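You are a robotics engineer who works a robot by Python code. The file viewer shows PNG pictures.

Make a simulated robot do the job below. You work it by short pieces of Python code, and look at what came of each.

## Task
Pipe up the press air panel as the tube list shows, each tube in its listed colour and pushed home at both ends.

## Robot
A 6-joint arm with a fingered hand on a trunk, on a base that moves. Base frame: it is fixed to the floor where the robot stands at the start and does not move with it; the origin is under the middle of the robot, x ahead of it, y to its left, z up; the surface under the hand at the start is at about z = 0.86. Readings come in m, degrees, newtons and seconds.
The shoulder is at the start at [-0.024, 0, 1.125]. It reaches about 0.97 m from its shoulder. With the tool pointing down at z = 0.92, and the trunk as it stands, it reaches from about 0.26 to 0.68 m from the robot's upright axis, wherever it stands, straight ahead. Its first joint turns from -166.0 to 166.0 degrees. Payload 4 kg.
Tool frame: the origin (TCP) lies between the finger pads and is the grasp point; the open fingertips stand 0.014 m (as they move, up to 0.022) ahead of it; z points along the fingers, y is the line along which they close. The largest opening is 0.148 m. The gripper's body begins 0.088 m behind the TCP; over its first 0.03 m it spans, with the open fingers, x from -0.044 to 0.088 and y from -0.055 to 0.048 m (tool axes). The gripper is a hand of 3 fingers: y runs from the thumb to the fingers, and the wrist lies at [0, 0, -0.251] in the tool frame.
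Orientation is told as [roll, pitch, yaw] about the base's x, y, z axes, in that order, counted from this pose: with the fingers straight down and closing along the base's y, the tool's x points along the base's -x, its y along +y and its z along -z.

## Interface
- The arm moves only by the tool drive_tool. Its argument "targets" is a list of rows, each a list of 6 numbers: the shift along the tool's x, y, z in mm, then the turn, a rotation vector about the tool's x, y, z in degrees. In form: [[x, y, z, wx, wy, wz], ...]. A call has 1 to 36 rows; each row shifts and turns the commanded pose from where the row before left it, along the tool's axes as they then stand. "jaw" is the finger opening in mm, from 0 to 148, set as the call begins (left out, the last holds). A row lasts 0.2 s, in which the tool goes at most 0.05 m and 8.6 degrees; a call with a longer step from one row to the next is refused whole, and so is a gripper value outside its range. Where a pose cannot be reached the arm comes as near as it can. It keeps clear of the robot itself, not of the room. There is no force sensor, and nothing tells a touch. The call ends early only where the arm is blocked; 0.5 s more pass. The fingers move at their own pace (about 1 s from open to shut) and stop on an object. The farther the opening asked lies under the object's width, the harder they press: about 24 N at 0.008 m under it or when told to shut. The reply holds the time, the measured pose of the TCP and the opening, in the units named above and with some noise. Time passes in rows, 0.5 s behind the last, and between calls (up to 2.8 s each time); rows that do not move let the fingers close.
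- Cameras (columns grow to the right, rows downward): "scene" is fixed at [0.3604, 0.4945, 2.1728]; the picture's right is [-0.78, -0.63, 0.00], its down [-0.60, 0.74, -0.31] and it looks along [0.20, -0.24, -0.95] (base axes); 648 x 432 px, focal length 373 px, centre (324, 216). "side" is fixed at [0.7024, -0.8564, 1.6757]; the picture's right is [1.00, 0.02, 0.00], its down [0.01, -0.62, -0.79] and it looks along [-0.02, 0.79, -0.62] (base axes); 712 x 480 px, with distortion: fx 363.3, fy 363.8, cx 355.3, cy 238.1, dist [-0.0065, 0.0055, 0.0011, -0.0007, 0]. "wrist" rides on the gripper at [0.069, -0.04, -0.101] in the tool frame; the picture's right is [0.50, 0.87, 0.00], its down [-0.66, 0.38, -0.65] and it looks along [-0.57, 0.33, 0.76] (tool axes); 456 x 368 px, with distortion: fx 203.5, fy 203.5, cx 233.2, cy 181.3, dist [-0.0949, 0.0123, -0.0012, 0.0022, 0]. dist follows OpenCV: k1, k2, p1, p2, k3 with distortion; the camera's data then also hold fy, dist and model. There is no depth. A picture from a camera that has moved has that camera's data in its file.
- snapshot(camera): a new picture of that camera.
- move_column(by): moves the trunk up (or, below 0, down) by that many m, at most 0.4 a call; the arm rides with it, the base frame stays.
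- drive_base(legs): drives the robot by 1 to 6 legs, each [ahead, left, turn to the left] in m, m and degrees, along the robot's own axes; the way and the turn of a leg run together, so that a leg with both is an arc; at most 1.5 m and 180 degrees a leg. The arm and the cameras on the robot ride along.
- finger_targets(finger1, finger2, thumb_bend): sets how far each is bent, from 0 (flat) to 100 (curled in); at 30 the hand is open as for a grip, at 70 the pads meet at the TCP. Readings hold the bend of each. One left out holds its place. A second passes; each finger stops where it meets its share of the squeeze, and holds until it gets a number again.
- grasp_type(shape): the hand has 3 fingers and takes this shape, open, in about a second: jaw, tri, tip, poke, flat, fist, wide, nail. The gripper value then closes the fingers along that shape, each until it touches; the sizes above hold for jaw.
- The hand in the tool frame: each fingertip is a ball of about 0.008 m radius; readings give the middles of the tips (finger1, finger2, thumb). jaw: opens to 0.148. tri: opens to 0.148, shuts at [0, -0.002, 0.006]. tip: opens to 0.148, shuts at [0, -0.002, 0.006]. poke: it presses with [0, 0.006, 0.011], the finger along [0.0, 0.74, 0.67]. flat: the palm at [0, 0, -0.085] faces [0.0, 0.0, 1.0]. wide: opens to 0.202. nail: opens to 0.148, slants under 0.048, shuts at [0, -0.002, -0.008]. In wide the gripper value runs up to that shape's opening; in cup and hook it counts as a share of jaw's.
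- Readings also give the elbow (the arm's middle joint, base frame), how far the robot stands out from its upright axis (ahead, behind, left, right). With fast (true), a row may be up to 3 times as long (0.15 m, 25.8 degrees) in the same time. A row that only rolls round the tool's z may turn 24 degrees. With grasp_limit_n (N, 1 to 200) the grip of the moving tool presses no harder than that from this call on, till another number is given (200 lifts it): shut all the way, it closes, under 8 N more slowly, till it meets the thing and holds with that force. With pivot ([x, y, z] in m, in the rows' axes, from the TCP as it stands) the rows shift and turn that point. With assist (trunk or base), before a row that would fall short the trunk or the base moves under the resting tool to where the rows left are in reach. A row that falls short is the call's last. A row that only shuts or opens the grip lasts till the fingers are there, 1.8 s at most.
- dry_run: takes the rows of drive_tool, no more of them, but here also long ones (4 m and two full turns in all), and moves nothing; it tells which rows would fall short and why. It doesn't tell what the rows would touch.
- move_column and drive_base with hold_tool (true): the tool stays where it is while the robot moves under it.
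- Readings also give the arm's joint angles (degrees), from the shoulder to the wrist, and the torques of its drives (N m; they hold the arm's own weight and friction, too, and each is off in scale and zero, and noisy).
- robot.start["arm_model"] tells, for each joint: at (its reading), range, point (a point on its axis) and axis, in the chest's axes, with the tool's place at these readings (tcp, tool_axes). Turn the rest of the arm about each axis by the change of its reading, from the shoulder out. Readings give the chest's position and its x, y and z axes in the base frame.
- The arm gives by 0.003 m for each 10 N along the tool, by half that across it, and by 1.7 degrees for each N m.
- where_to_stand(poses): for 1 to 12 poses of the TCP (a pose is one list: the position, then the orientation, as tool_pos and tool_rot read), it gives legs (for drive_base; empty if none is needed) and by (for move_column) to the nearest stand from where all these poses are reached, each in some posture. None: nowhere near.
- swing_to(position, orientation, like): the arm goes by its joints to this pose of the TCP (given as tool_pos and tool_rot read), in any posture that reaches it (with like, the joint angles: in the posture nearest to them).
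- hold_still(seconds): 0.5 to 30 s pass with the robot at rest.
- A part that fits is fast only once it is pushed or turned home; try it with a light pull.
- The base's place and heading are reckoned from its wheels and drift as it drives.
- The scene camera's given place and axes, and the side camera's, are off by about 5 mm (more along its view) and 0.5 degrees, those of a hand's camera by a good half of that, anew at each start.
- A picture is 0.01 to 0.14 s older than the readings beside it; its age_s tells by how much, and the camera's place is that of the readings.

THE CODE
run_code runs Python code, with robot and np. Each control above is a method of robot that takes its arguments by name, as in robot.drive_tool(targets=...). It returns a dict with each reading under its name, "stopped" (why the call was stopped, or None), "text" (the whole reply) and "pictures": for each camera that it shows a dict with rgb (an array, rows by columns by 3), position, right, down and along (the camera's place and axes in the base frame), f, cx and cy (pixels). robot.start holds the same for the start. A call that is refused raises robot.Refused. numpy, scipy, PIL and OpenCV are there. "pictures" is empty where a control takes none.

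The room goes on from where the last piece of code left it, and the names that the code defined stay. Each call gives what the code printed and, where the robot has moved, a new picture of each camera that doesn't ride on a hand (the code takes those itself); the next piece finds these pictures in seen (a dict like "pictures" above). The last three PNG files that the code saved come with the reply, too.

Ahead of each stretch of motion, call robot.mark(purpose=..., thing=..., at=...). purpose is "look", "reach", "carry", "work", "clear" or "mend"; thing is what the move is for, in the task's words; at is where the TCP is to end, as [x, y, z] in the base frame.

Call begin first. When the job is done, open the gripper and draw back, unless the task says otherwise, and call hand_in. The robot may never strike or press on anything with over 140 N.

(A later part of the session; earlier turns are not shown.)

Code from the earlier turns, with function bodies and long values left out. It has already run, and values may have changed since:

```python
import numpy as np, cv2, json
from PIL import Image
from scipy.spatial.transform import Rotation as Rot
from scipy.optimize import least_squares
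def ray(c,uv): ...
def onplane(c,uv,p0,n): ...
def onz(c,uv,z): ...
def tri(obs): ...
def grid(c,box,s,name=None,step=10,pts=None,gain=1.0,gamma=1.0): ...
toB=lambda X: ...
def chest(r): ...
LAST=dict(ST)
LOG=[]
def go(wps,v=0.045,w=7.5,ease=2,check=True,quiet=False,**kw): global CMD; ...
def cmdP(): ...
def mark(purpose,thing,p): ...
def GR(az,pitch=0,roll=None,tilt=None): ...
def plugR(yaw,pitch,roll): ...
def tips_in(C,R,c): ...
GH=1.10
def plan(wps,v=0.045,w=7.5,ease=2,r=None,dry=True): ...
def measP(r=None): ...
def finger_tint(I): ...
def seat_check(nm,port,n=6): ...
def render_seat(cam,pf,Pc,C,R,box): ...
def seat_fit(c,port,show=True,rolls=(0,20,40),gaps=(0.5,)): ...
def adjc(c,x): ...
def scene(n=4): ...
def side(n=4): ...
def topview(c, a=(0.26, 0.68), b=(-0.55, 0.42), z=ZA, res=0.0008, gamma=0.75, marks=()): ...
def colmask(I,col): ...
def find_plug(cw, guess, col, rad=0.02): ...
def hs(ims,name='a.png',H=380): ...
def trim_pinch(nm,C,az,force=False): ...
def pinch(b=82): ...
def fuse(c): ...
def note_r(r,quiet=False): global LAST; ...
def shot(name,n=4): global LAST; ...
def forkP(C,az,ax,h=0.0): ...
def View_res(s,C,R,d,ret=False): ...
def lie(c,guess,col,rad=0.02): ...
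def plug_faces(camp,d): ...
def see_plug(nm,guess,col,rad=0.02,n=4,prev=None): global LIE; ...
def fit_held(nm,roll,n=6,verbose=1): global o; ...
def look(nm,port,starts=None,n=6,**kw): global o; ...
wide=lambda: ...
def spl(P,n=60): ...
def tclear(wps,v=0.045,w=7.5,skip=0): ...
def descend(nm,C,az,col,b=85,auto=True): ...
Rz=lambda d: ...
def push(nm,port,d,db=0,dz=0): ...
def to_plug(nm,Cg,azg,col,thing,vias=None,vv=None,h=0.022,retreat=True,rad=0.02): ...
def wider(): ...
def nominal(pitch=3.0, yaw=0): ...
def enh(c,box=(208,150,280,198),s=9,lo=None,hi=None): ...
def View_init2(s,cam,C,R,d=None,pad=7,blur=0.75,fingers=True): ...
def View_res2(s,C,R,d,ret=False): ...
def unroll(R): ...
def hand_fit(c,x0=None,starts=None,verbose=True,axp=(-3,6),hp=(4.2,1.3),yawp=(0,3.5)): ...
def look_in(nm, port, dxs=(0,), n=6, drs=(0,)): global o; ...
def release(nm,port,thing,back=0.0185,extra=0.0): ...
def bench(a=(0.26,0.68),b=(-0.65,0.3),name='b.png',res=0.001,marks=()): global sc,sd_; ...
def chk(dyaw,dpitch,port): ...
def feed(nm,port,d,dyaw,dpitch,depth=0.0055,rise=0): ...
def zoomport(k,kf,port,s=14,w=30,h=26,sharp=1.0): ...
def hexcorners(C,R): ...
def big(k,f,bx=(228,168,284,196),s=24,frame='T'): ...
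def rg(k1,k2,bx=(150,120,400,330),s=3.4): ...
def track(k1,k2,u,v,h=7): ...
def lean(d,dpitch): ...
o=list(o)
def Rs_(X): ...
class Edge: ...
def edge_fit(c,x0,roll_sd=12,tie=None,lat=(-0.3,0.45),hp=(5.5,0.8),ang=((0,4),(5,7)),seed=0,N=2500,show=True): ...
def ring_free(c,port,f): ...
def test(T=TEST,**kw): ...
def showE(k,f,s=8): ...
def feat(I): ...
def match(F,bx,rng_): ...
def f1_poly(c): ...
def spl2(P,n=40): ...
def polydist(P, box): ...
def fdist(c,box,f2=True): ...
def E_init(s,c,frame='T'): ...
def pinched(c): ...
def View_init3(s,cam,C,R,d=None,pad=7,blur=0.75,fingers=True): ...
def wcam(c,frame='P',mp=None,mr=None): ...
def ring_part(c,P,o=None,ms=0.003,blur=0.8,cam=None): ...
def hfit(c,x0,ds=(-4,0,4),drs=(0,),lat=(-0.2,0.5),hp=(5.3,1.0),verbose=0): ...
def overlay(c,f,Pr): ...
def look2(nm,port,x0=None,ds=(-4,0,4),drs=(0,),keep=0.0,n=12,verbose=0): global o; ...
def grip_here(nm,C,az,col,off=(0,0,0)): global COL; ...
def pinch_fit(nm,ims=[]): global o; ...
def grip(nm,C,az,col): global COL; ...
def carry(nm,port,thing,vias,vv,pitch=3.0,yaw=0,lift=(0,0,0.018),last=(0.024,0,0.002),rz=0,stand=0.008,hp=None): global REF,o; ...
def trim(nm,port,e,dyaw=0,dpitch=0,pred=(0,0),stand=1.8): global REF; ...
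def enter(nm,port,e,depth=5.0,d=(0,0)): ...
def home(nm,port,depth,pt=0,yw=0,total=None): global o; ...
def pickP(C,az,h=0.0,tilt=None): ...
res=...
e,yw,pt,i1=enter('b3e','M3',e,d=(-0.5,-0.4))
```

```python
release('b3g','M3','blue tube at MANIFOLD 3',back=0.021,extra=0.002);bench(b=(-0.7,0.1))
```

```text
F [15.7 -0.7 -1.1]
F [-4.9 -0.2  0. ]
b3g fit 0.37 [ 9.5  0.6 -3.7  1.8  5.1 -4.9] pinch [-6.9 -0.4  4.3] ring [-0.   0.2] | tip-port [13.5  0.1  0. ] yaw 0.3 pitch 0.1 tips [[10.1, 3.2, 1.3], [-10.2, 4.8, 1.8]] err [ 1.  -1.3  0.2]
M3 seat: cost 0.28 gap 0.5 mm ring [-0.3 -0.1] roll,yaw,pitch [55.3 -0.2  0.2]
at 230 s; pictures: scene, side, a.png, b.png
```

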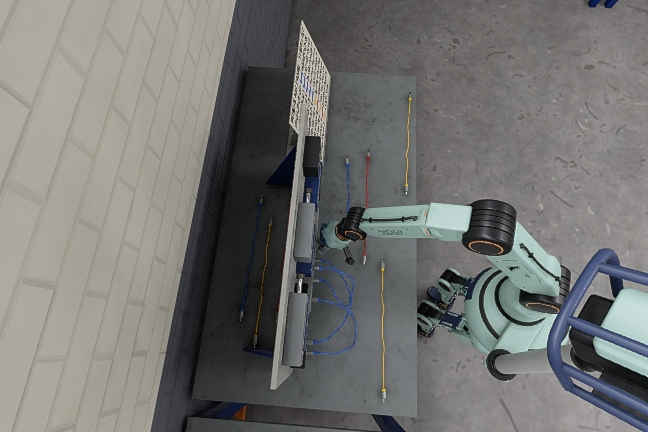

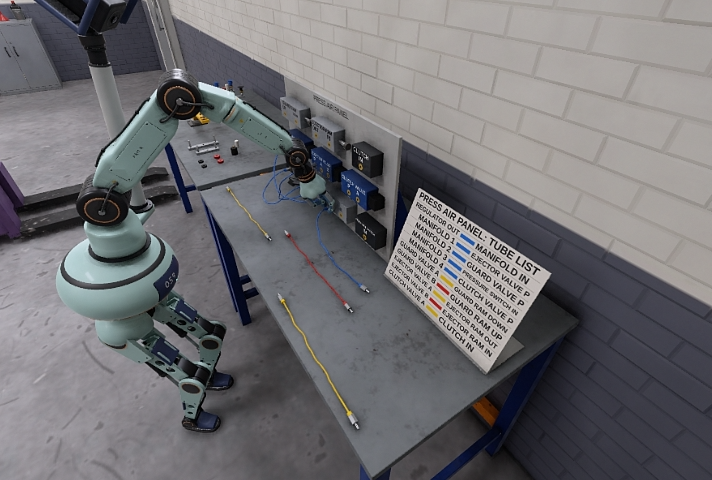

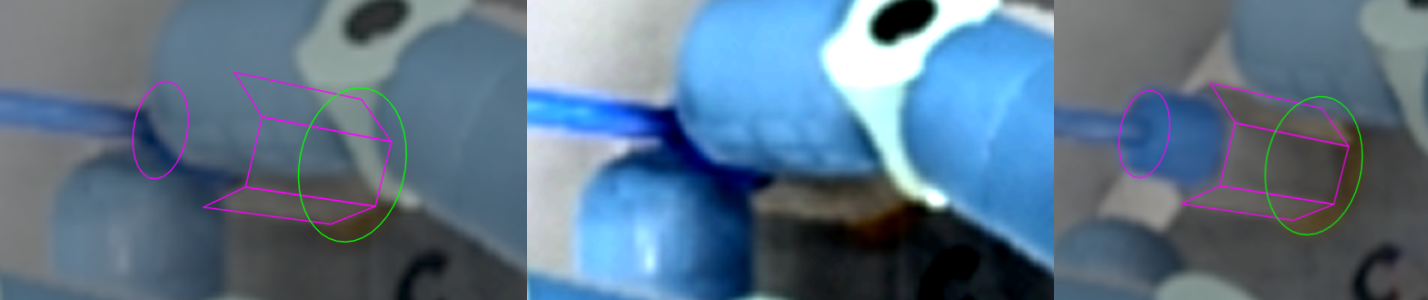

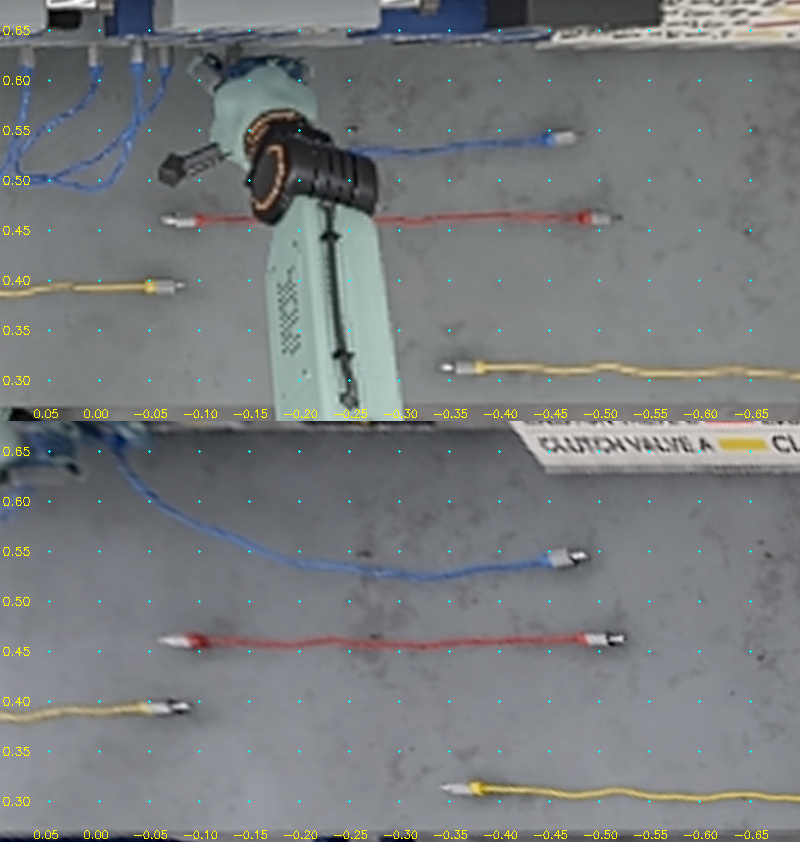

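```python
res=to_plug('b3h',(0.5415,-0.455),-81,'blue','blue tube from MANIFOLD 3, free plug',vias=[(np.array([0.535,-0.23,0.98]),GR(-35)),(np.array([0.525,-0.39,0.955]),GR(-72))])
```

```text
tubes {'t2': (29, 2, 'cam')} of 16
n 16 maxerr 0.0 qmin [-22.  25.   0.  66. -28.  22. -15.] qmax [ -2.  51.   0. 103.   3.  42.  67.] dq [ 2.  6.  0.  8.  6.  4. 11.]
clear mm: {'finger-man': (13, 0), 'hand-mid': (23, 0), 'hand-ps': (11, 14), 'finger-table': (24, 15)}
t 233.2 stop None P [ 0.5381 -0.4444  0.8948] err [-1.5 -1.3  1.2] q [-1.5, 51.3, 0.0, 65.7, -28.6, 41.6, 67.5]
b3h lie [ 541.6 -453.   867.5  -80.     1.4   19.8] cost 0.38 tips [[4.2, 19.3, 25.8], [4.3, -24.4, 25.9]] err [-1.3 -1.3  0.8]
at 233 s; pictures: scene, side, a.png
```

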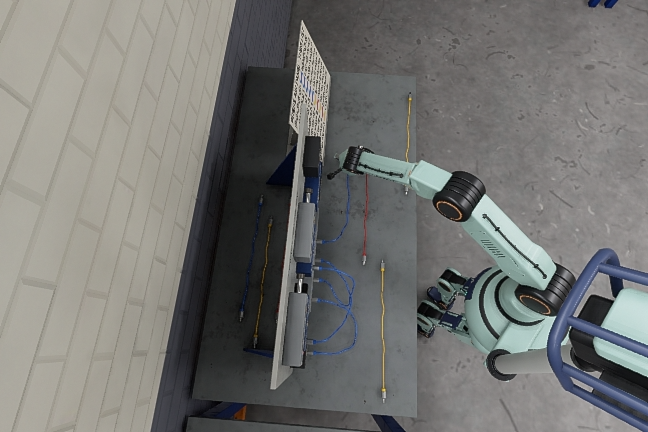

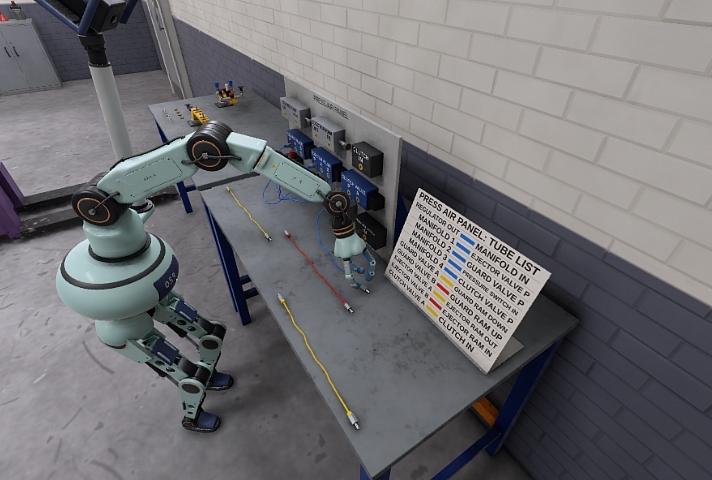

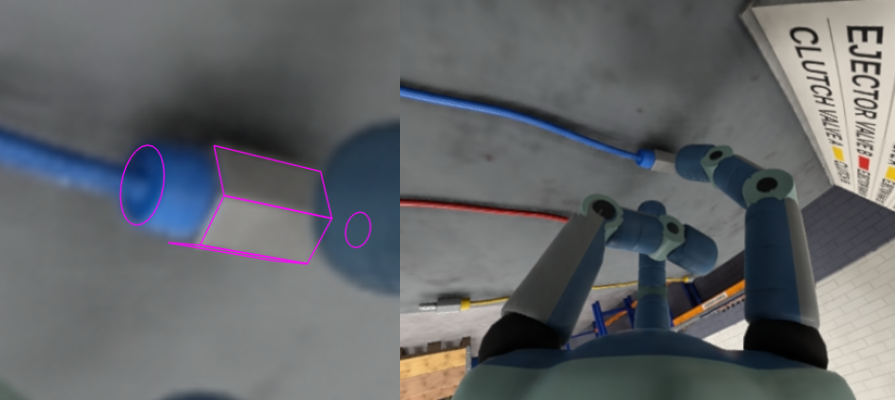

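```python
def trim_pinch(nm,C,az,force=False):
    pm,Rm=measP();pt,Rt=pickP(C,az);p,R=cmdP();d=pt-pm;d[2]=pt[2]-p[2]
    ang=np.degrees(Rot.from_matrix(Rt@R.T).magnitude());print('trim mm',np.round(d*1e3,1),'deg %.1f'%ang)
    tp=tips_in(C,plugR(az,0,0),{'r':LAST})[:2].mean(0)
    if not(-0.2<tp[0]<2.8 and abs(tp[1])<1.9) or abs(d[2])>0.0004 or ang>4 or force:
        go([(p+d*[.85,.85,1],Rt)],v=0.006,w=5,ease=1,quiet=True);return True
AX=-0.0018
pt,Rt=pickP(*res)
if plan([(pt,Rt)],0.01):print(grip('b3i',*res,'blue'))
```

```text
n 5 maxerr 0.0 qmin [ -2.  51.   0.  66. -30.  39.  67.] qmax [ -2.  53.   0.  66. -29.  41.  68.] dq [0. 1. 0. 0. 0. 1. 0.]
clear mm: {'finger-table': (2, 4), 'hand-ps': (11, 0)}
b3i lie [ 541.5 -452.   867.7  -80.5    0.4   19.8] cost 0.41 tips [[1.0, 20.6, 4.0], [2.0, -23.1, 4.0]] err [-2.1 -1.3  0.9]
trim mm [0.8 1.  0. ] deg 0.5
pinch [[10.2, 1.4, 0.9], [-11.1, 2.5, 1.2]] [71.0, 71.0, 100.0] dz 1.5
  0.302 [ 6.7 -0.6 -6.1 -4.1 -3.1 21.3]
  0.303 [ 6.4 -0.7 -5.8 -3.9 -1.9 11.7]
  0.304 [ 6.7 -0.7 -6.3 -4.4 -3.7 20.4]
pinch at [-6.7 -0.3  5.4] [ 6.6 -0.6 -6.1 -3.7 -2.6 20. ]
True
at 236 s; pictures: scene, side, a.png
```

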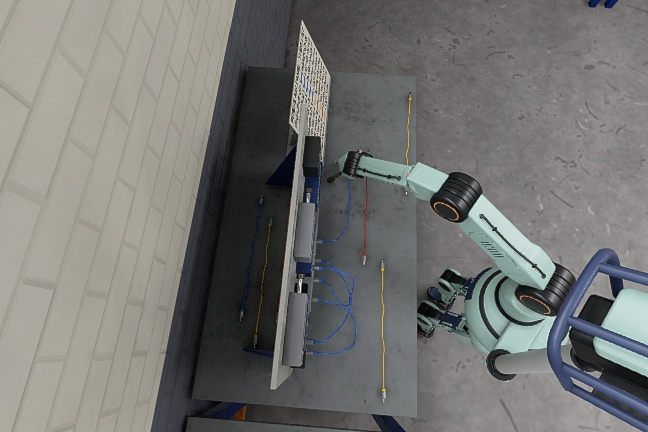

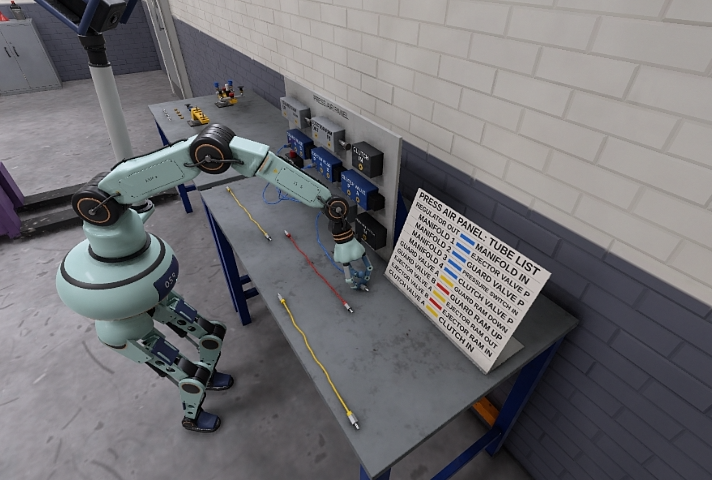

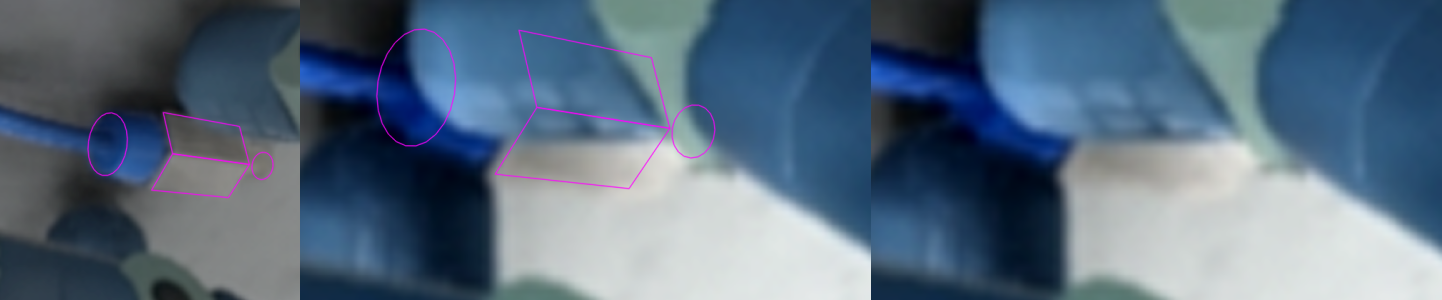

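```python
o[1]=np.array([6.3,0.1,-5.0,0,4,16.])
res=carry('b3j','PS','blue tube, second plug to PRESSURE SWITCH IN',[(np.array([0.528,-0.395,0.928]),GR(-45))],[0.03],pitch=5.0,yaw=-1.5,lift=(-0.003,0.004,0.016),last=(0.024,0.006,0.002),rz=-5)
```

```text
tubes {} of 16
n 16 maxerr 0.0 qmin [ -2.  38.   0.  66. -29.  24. -46.] qmax [ 1. 53.  0. 85. 17. 43. 68.] dq [ 1.  3.  0.  4.  7.  4. 14.]
clear mm: {'finger-table': (6, 0), 'hand-ps': (12, 0), 'finger-ps': (28, 15)}
t 239.3 stop None P [ 0.5815 -0.3324  0.948 ] err [-3.2 -1.7  0.5] q [-0.7, 42.4, 0.0, 72.5, 16.7, 42.2, -45.8]
  0.381 [ 6.9  0.  -5.1 -0.5  9.4 19.5]
  0.388 [ 7.4 -0.3 -5.5 -1.   8.6 19. ]
  0.391 [ 7.2 -0.2 -5.4 -1.8  8.1 20.2]
  0.394 [ 7.1 -0.1 -5.2  0.1 10.1 18.9]
b3j 0.38 [ 7.1 -0.1 -5.3 -0.8  9.1 19.4] sp 7.3 pinch [-6.1 -0.4  5.9] ring [ 0.2 -0.3] 45/44 | tip-ring [-7.7 -1.1  1.8] u 0.5 v 2.0 yaw 0.2 pitch 4.0 | tips [[10.2, 1.4, 0.9], [-11.1, 2.5, 1.2]] err [-2.7 -1.6 -0.3]
at 239 s; pictures: scene, side, a.png
```

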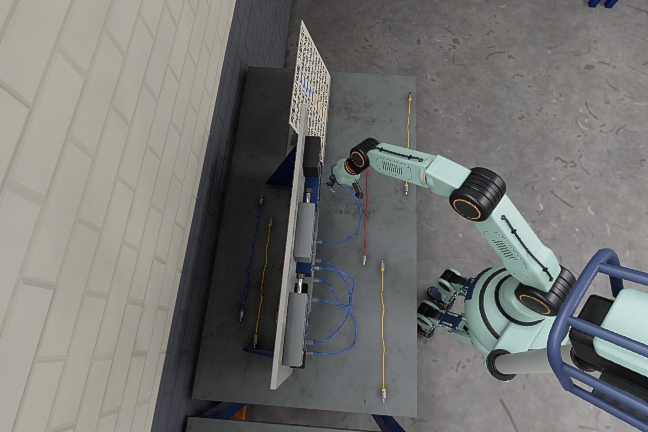

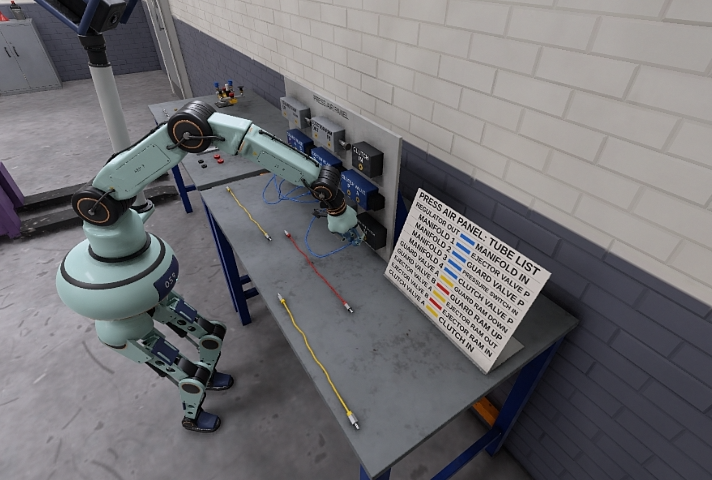

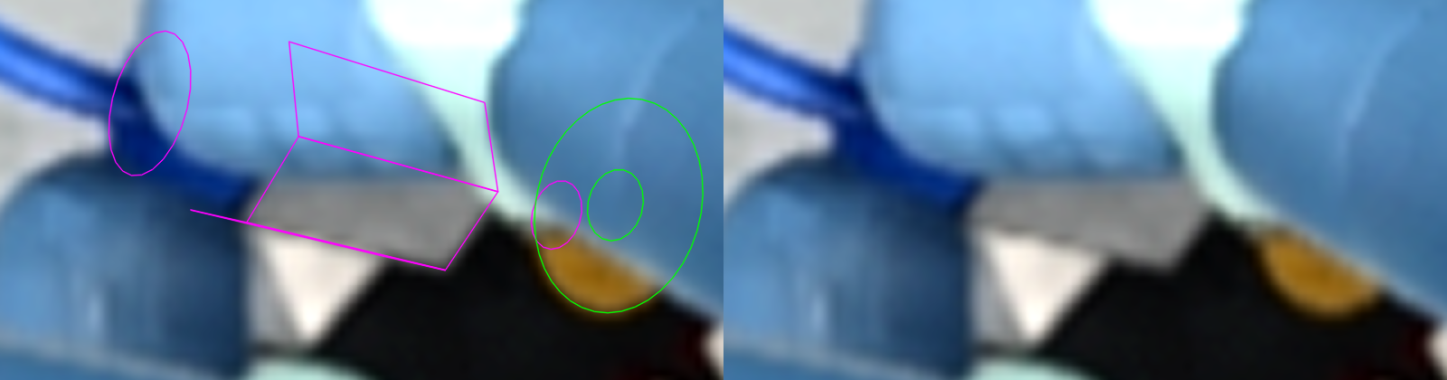

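```python
mark('work','blue tube: push plug into PRESSURE SWITCH IN',cmdP()[0]+[0.024,0,0])
e,yw,pt=res;e,yw,pt,i1=trim('b3k','PS',e,0,-2.0,pred=(0.0,0.2));hs([i1],H=380)
```

```text
b3k 0.39 [ 7.1 -0.1 -5.3 -0.8  9.1 18.4] sp 2.7 pinch [-6.1 -0.4  5.9] ring [0.5 0.4] 73/33 | tip-ring [-1.  -0.3  0.4] u 0.0 v 0.5 yaw 0.5 pitch 2.4 | tips [[10.2, 1.4, 0.9], [-11.1, 2.5, 1.2]] err [-1.8 -1.6  1.2]
at 241 s; pictures: scene, side, a.png
```

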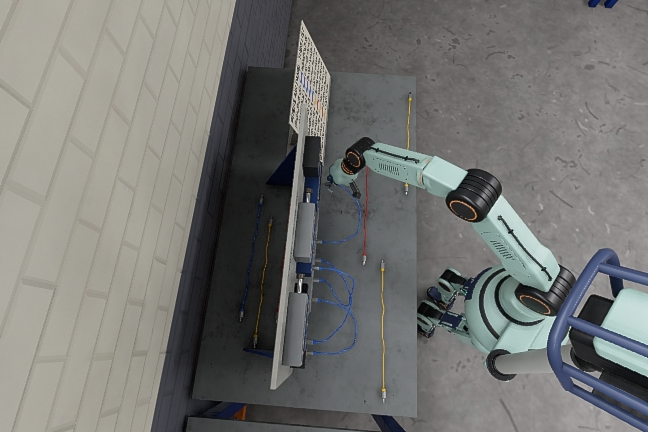

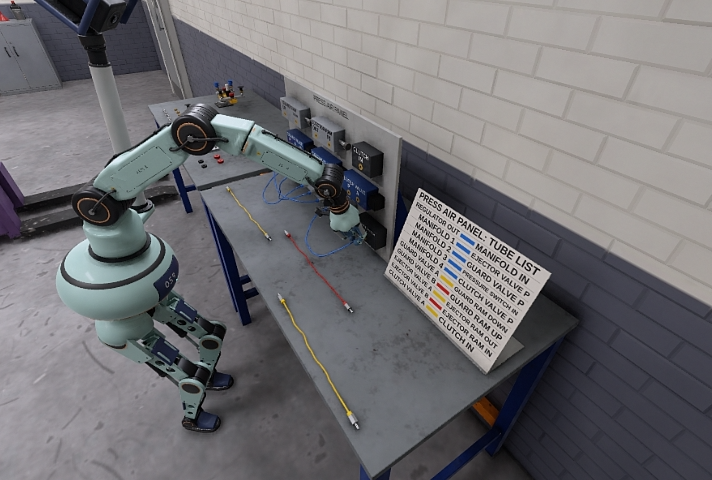

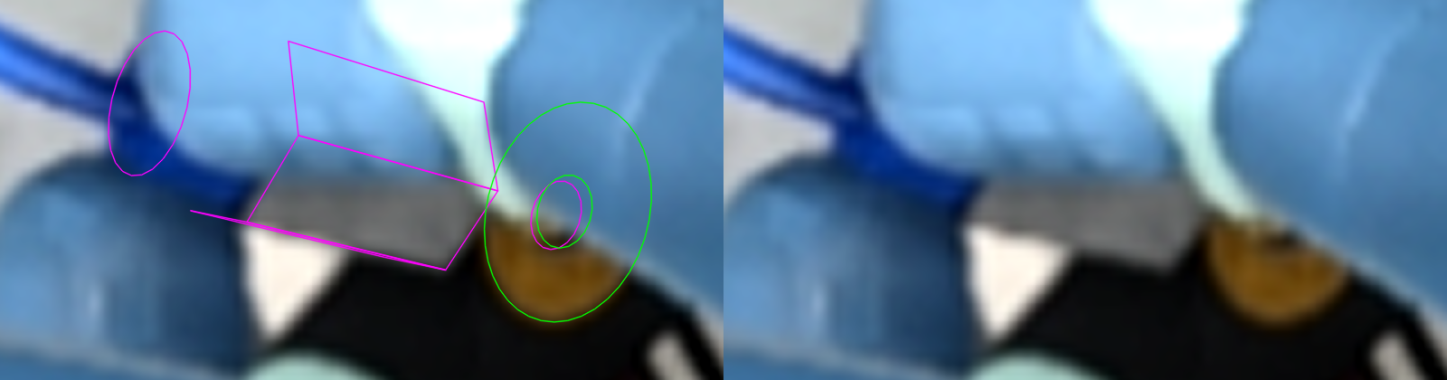

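```python
e,yw,pt,i1=enter('b3l','PS',e,d=(-0.4,-1.1));hs([i1],'b.png',H=380)
if e[0]>2.8:print(home('b3m','PS',e[0],pt=2.5,total=(26.5-e[0])*1e-3))
```

```text
F [2.4 0.1 1.1]
b3l 0.41 [ 6.2 -0.5 -5.1 -1.1  7.5 19.4] sp 1.0 pinch [-7.1 -0.4  5.7] ring [0.4 0.4] 74/24 | tip-ring [ 4.  -1.9 -1.2] u -2.2 v 0.5 yaw 0.2 pitch 0.7 | tips [[9.9, 0.5, -0.3], [-11.5, 0.4, 0.9]] err [-3.  -2.3  1.5]
F [13.8 -1.1  1.5] lean 2.0
b3m fit 0.57 [-2.3  0.8 -5.5 -3.5  5.3 22.2] pinch [-5.9 -0.   5.4] ring [ 0.1 -0.2] | tip-port [13.7 -0.7  0.3] yaw -2.1 pitch 0.1 tips [[11.8, -5.8, -2.6], [-9.5, -6.4, -2.3]] err [-7.2 -1.2  1.2]
13.715737286243868
at 244 s; pictures: scene, side, b.png, a.png
```

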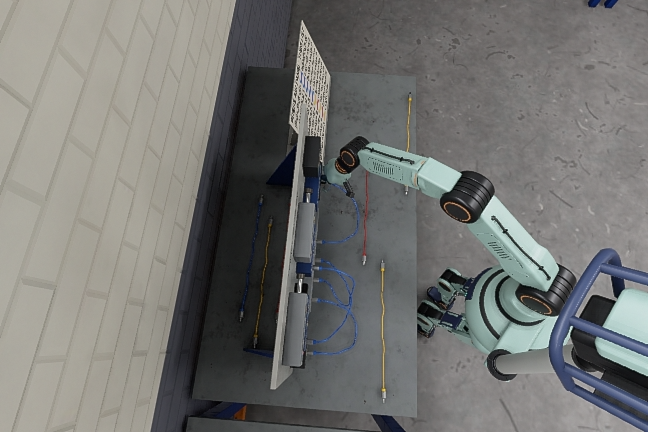

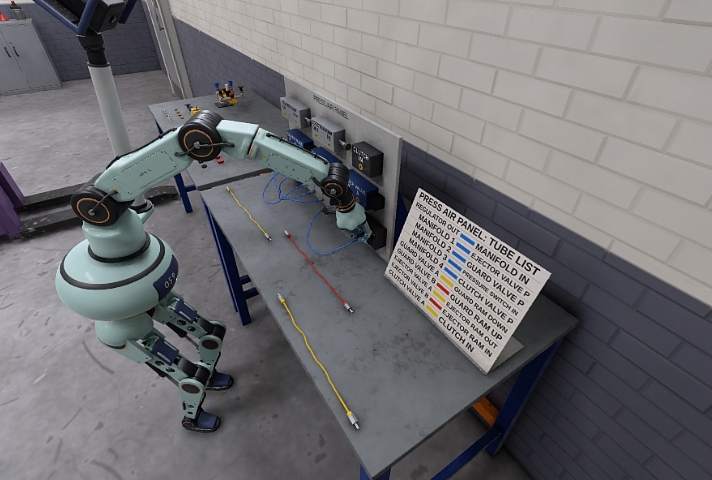

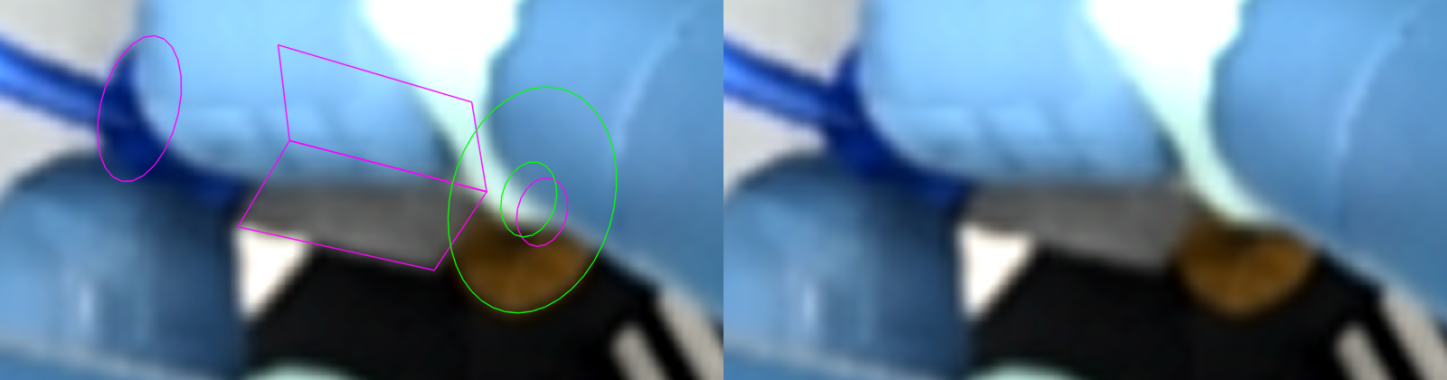

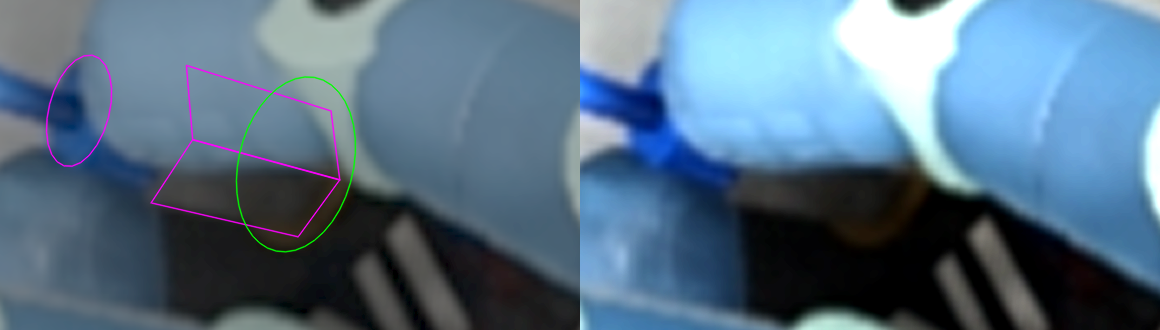

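```python
release('b3n','PS','blue tube at PRESSURE SWITCH IN',back=0.0195)
sc=scene(12);sd_=side(12)
Image.fromarray(np.vstack([topview(sc,a=(0.2,1.05),b=(-1.0,0.5),res=0.0011)])).save('b.png')
print(LAST['text']);print(robot.start.keys());print(robot.start['arm_model'])
```

```text
F [-4.4 -0.4  1.4]
b3n fit 0.38 [ 9.3 -0.6 -4.3 -1.9  6.6 17.2] pinch [-6.7 -0.2  5.1] ring [-0.  -0.8] | tip-port [13.7 -0.4  0.6] yaw -0.5 pitch 1.7 tips [[9.7, 3.8, 1.0], [-10.9, 4.0, 1.8]] err [ 0.6 -0.8 -0. ]
PS seat: cost 0.35 gap 0.2 mm ring [0.4 0.1] roll,yaw,pitch [25.6 -0.1  0.8]
time: 246.0
tool_pos: [0.6814, 0.0679, 0.9476]
tool_rot: [20.1, 0.3, -54.1]
opening: 0.0383
shape: fingers
bend: [61.0, 61.0, 100.0]
fingertips: [[0.0211, 0.0119, 0.0052], [-0.0218, 0.0133, 0.0059], [0.0, 0.028, -0.0417]]
joint angles: [-1.5, 44.7, 0.0, 68.0, 16.1, 44.3, -44.6]
joint torques: [0.41, -22.07, -1.27, -7.43, 0.19, -0.26, 0.17]
elbow: [0.2937, 0.0068, 1.3246]
trunk travel left (down, up): [-0.275, 0.042]
robot x, y, heading: [0.0001, 0.0021, -0.2]
stands out: [0.734, 0.278, 0.335, 0.26]
chest position: [-0.0535, -0.0002, 1.1294]
chest axes: [[0.9912, 0.0, -0.1322], [0.0, 1.0, 0.0], [0.1322, 0.0, 0.9912]]
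dict_keys(['stopped', 'text', 'time', 'tool_pos', 'tool_rot', 'opening', 'shape', 'bend', 'fingertips', 'joint angles', 'joint torques', 'elbow', 'trunk travel left (down, up)', 'robot x, y, heading', 'stands out', 'chest position', 'chest axes', 'pictures', 'arm_model'])
{'at': [-58.36, 5.85, 0.0, 69.22, -6.63, 100.8, -33.08], 'range': [[-164.0, 164.0], [-84.0, 118.0], [0.0, 0.0], [2.0, 147.0], [-164.0, 164.0], [-115.0, 115.0], [-172.0, 172.0]], 'point': [[0.03, 0.0, -0.1675], [0.03, 0.0, 0.0], [0.036, 0.0097, 0.1117], [0.0698, 0.0647, 0.3686], [0.1208, 0.1473, 0.4338], [0.2399, 0.3406, 0.4944], [0.2492, 0.3407, 0.425]], 'axis': [[0.0, 0.0, -1.0], [-0.8514, 0.5245, 0.0], [0.0, 0.0, 0.0], [-0.8514, 0.5245, 0.0], [0.5068, 0.8226, 0.2577], [-0.8301, 0.5464, -0.1115], [0.1334, 0.0004, -0.9911]], 'slides': [False, False, False, False, False, False, False], 'tcp': [0.2733, 0.3407, 0.2459], 'tool_axes': [[-0.9911, 0.0007, -0.1334], [0.0006, 1.0, 0.0005], [0.1334, 0.0004, -0.9911]]}
at 246 s; pictures: scene, side, a.png, b.png
```

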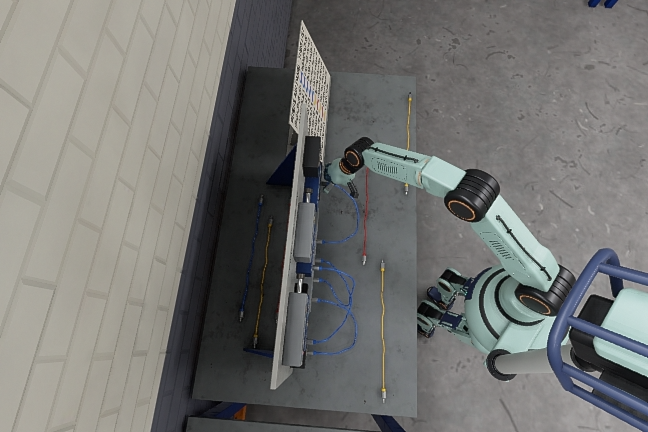

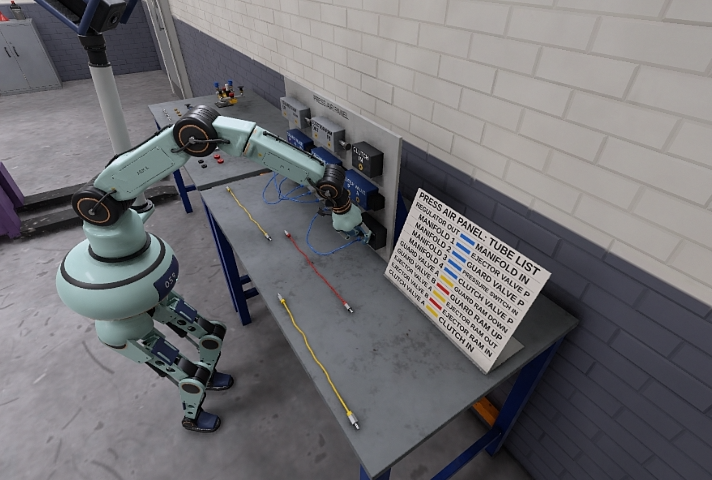

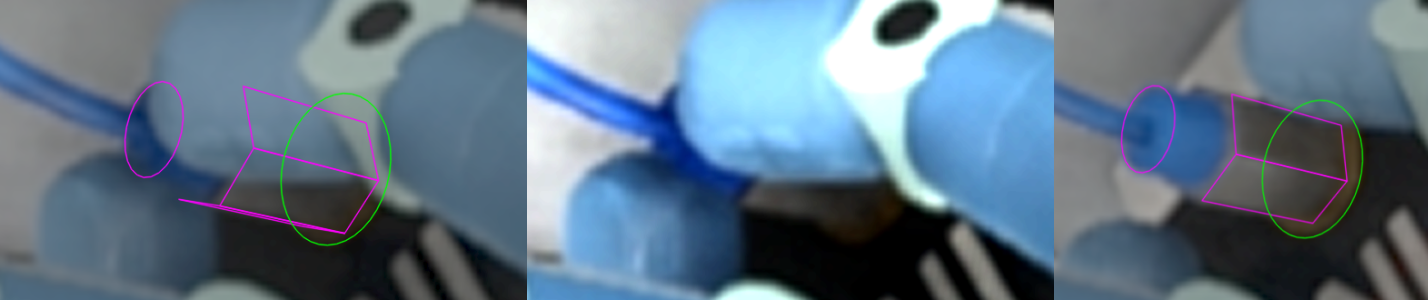

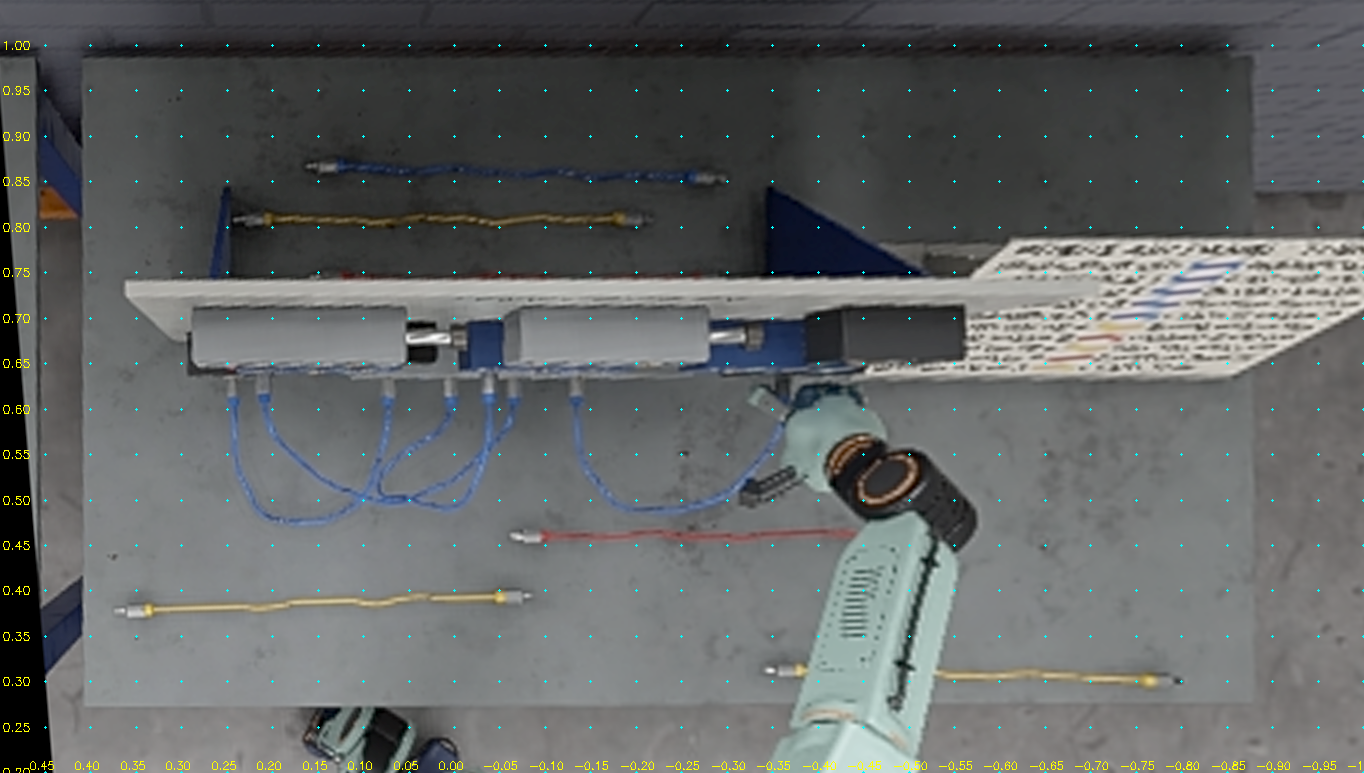

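```python
Image.fromarray(grid(sd_,(30,0,260,450),2.6,None,20,gamma=0.8)).save('a.png')
Image.fromarray(grid(sc,(400,170,648,432),4.4,None,20,gamma=0.8)).save('b.png')
Image.fromarray(grid(sd_,(330,170,712,480),3.4,None,20,gamma=0.7)).save('c.png')
print(sc['position'],sd_['position'],GH)
```

```text
[0.5777 0.2011 2.1744] [ 0.095  -1.1039  1.671 ] 1.1
at 246 s; pictures: a.png, b.png, c.png
```

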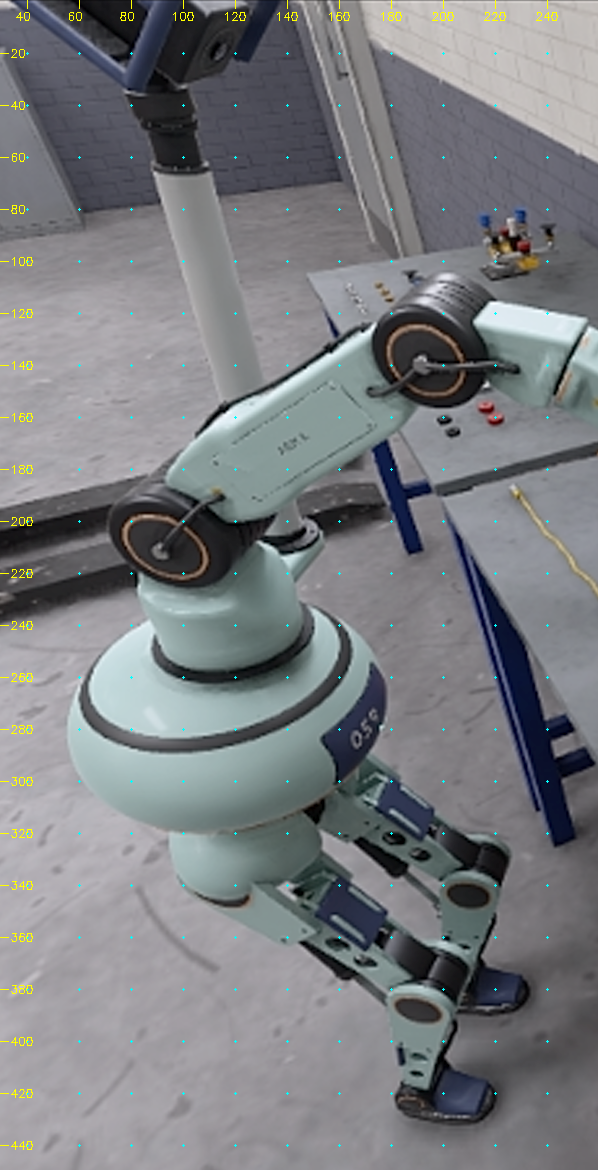

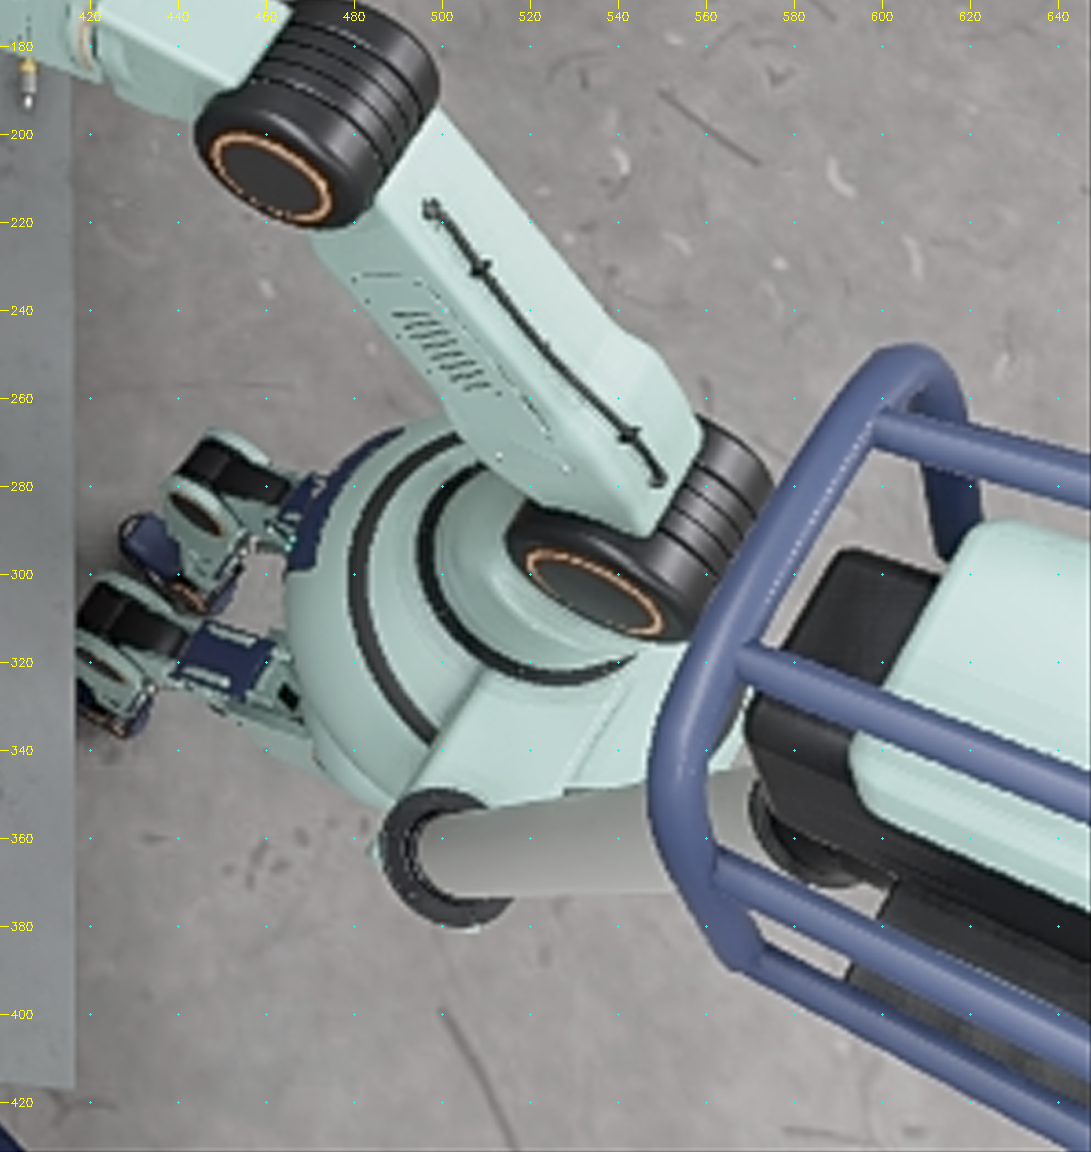

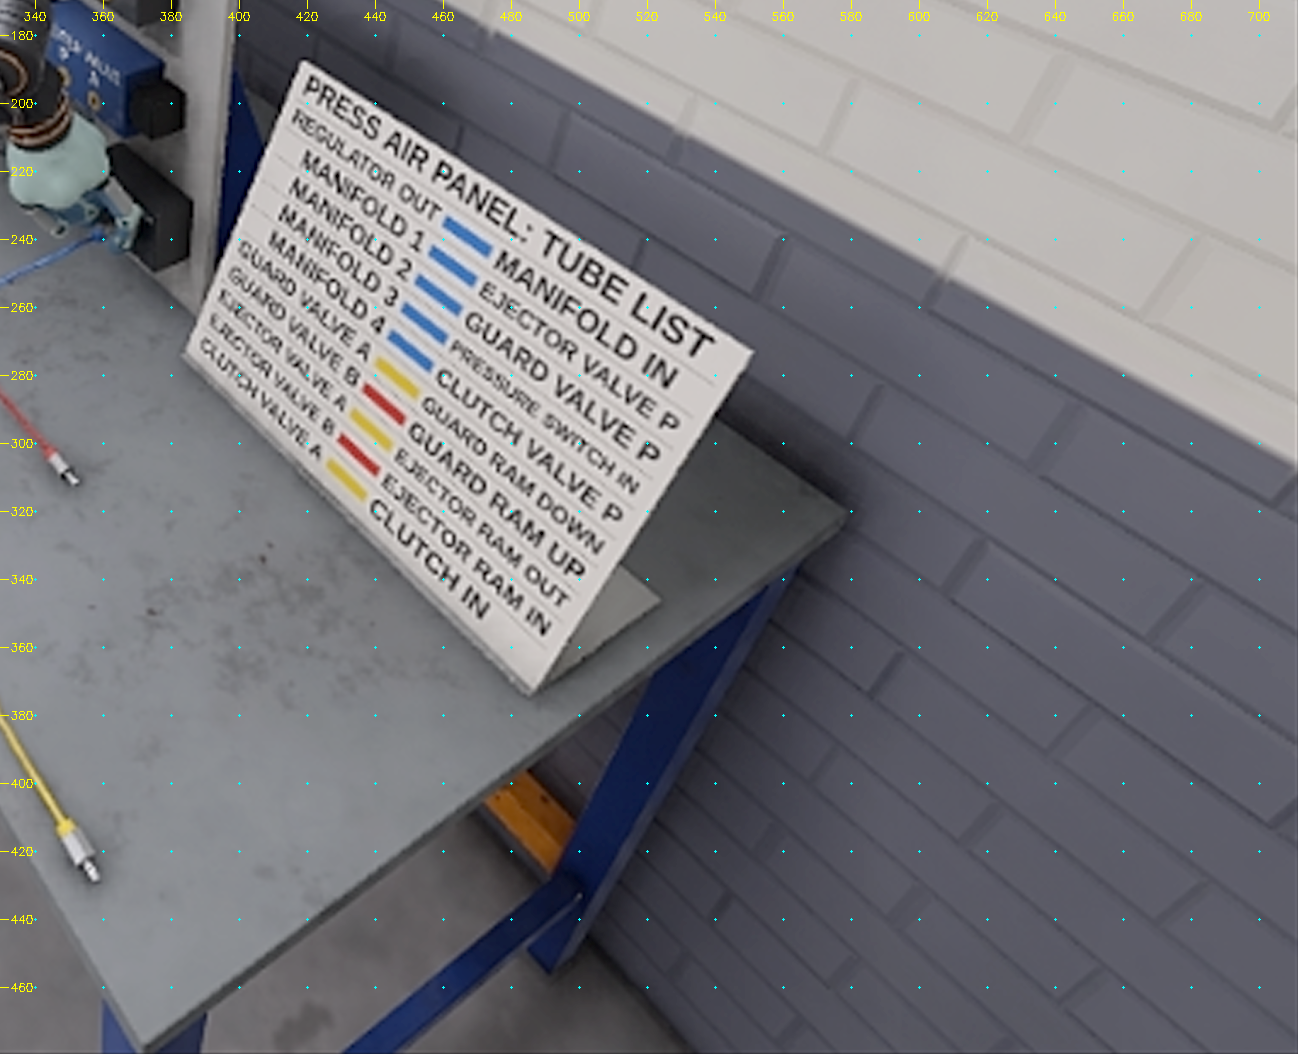

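```python
def T2(us,uc):
    X=tri([(sd_,np.array(us,float)),(sc,np.array(uc,float))]);X=X[0] if isinstance(X,tuple) else X;return np.round(toB(X),3)
print('R knee',T2((200,372),(448,276)),'L knee',T2((216,329),(426,308)),'mast base',T2((140,205),(504,364)))
print('toes',np.round(toB(onz(sd_,np.array([(219,426),(233,380),(183,425),(205,432)]),0.02)),3).tolist(),np.round(toB(onz(sc,np.array([(427,290),(432,286)]),0.02)),3).tolist())
# belly silhouette fit
sil={'s':[(56,284),(60,265),(72,247),(62,300),(78,313),(100,319),(125,318),(160,302),(177,275),(172,255),(160,239)],'c':[(464,310),(468,290),(480,272),(492,266),(470,335),(480,348)]}
ch=chest(LAST)
def bres(x):
    c0=np.array([x[0],0,x[1]]);out=[]
    for k,cm in(('s',sd_),('c',sc)):
        o_=(toB(cm['position'])-c0)@ch[1]/[x[2],x[3],x[4]];d=toB(ray(cm,np.array(sil[k],float)))@ch[1]/[x[2],x[3],x[4]];d/=np.linalg.norm(d,axis=1,keepdims=True)
        out+=list((np.sqrt(o_@o_-(d@o_)**2)-1)*0.18)
    return np.array(out)
s=least_squares(bres,[-0.08,0.85,.2,.2,.12]);print('belly c(x,z), radii',np.round(s.x,3),np.round(s.fun,3))
print('rear leg foot',np.round(onz(sd_,np.array([(491,455),(484,449)]),0.0),3).tolist())
for b_ in(-0.84,-0.80):print('bar',np.round(onplane(sd_,np.array([(497,430),(440,478),(565,337),(545,350)]),np.array([0,b_,0]),np.array([0,1.,0])),3).tolist())
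print('sign',np.round(onplane(sd_,np.array([(551,273),(486,372)]),np.array([0,-.863,0]),np.array([0,1.,0])),3).tolist(),np.round(onz(sd_,np.array([(524,346),(579,320),(373,477)]),0.861),3).tolist())
print('wall/floor',np.round(onz(sd_,np.array([(502,440),(534,478)]),0.0),3).tolist(),np.round(onz(sc,np.array([(226,60),(232,30)]),0.0),3).tolist())
print([r['stands out'] for r in LOG[::25] if 'stands out' in r],robot.start['stands out'])
```

```text
R knee [ 0.091 -0.094  0.411] L knee [0.092 0.097 0.425] mast base [-0.096  0.21   0.967]
toes [[0.085, -0.115, 0.02], [0.082, 0.105, 0.02], [-0.076, -0.116, 0.02], [0.033, -0.143, 0.02]] [[0.077, -0.083, 0.02], [0.068, -0.12, 0.02]]
belly c(x,z), radii [-0.095  0.838  0.168  0.173  0.126] [-0.001 -0.001  0.005 -0.003 -0.004 -0.005 -0.003  0.002  0.002 -0.009 -0.005  0.001 -0.002  0.003 -0.001  0.009  0.009]
rear leg foot [[0.938, -0.876, 0.0], [0.931, -0.844, 0.0]]
bar [[0.977, -0.84, 0.114], [0.658, -0.84, 0.106], [1.156, -0.84, 0.608], [1.029, -0.84, 0.63]]
bar [[1.111, -0.8, -0.122], [0.743, -0.8, -0.131], [1.317, -0.8, 0.447], [1.171, -0.8, 0.472]]
sign [[0.74, -0.863, 1.149], [0.632, -0.863, 0.876]] [[0.786, -0.861, 0.861], [0.991, -0.89, 0.861], [0.276, -0.894, 0.861]]
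wall/floor [[1.026, -0.861, 0.0], [1.018, -1.029, 0.0]] [[1.425, -1.632, 0.0], [1.424, -1.903, 0.0]]
[[0.389, 0.278, 0.628, 0.26], [0.395, 0.278, 0.583, 0.26], [0.478, 0.278, 0.444, 0.26], [0.502, 0.279, 0.457, 0.26], [0.557, 0.278, 0.335, 0.26], [0.411, 0.278, 0.557, 0.26]] [0.332, 0.278, 0.394, 0.26]
at 246 s; pictures: none, as the robot has not moved
```

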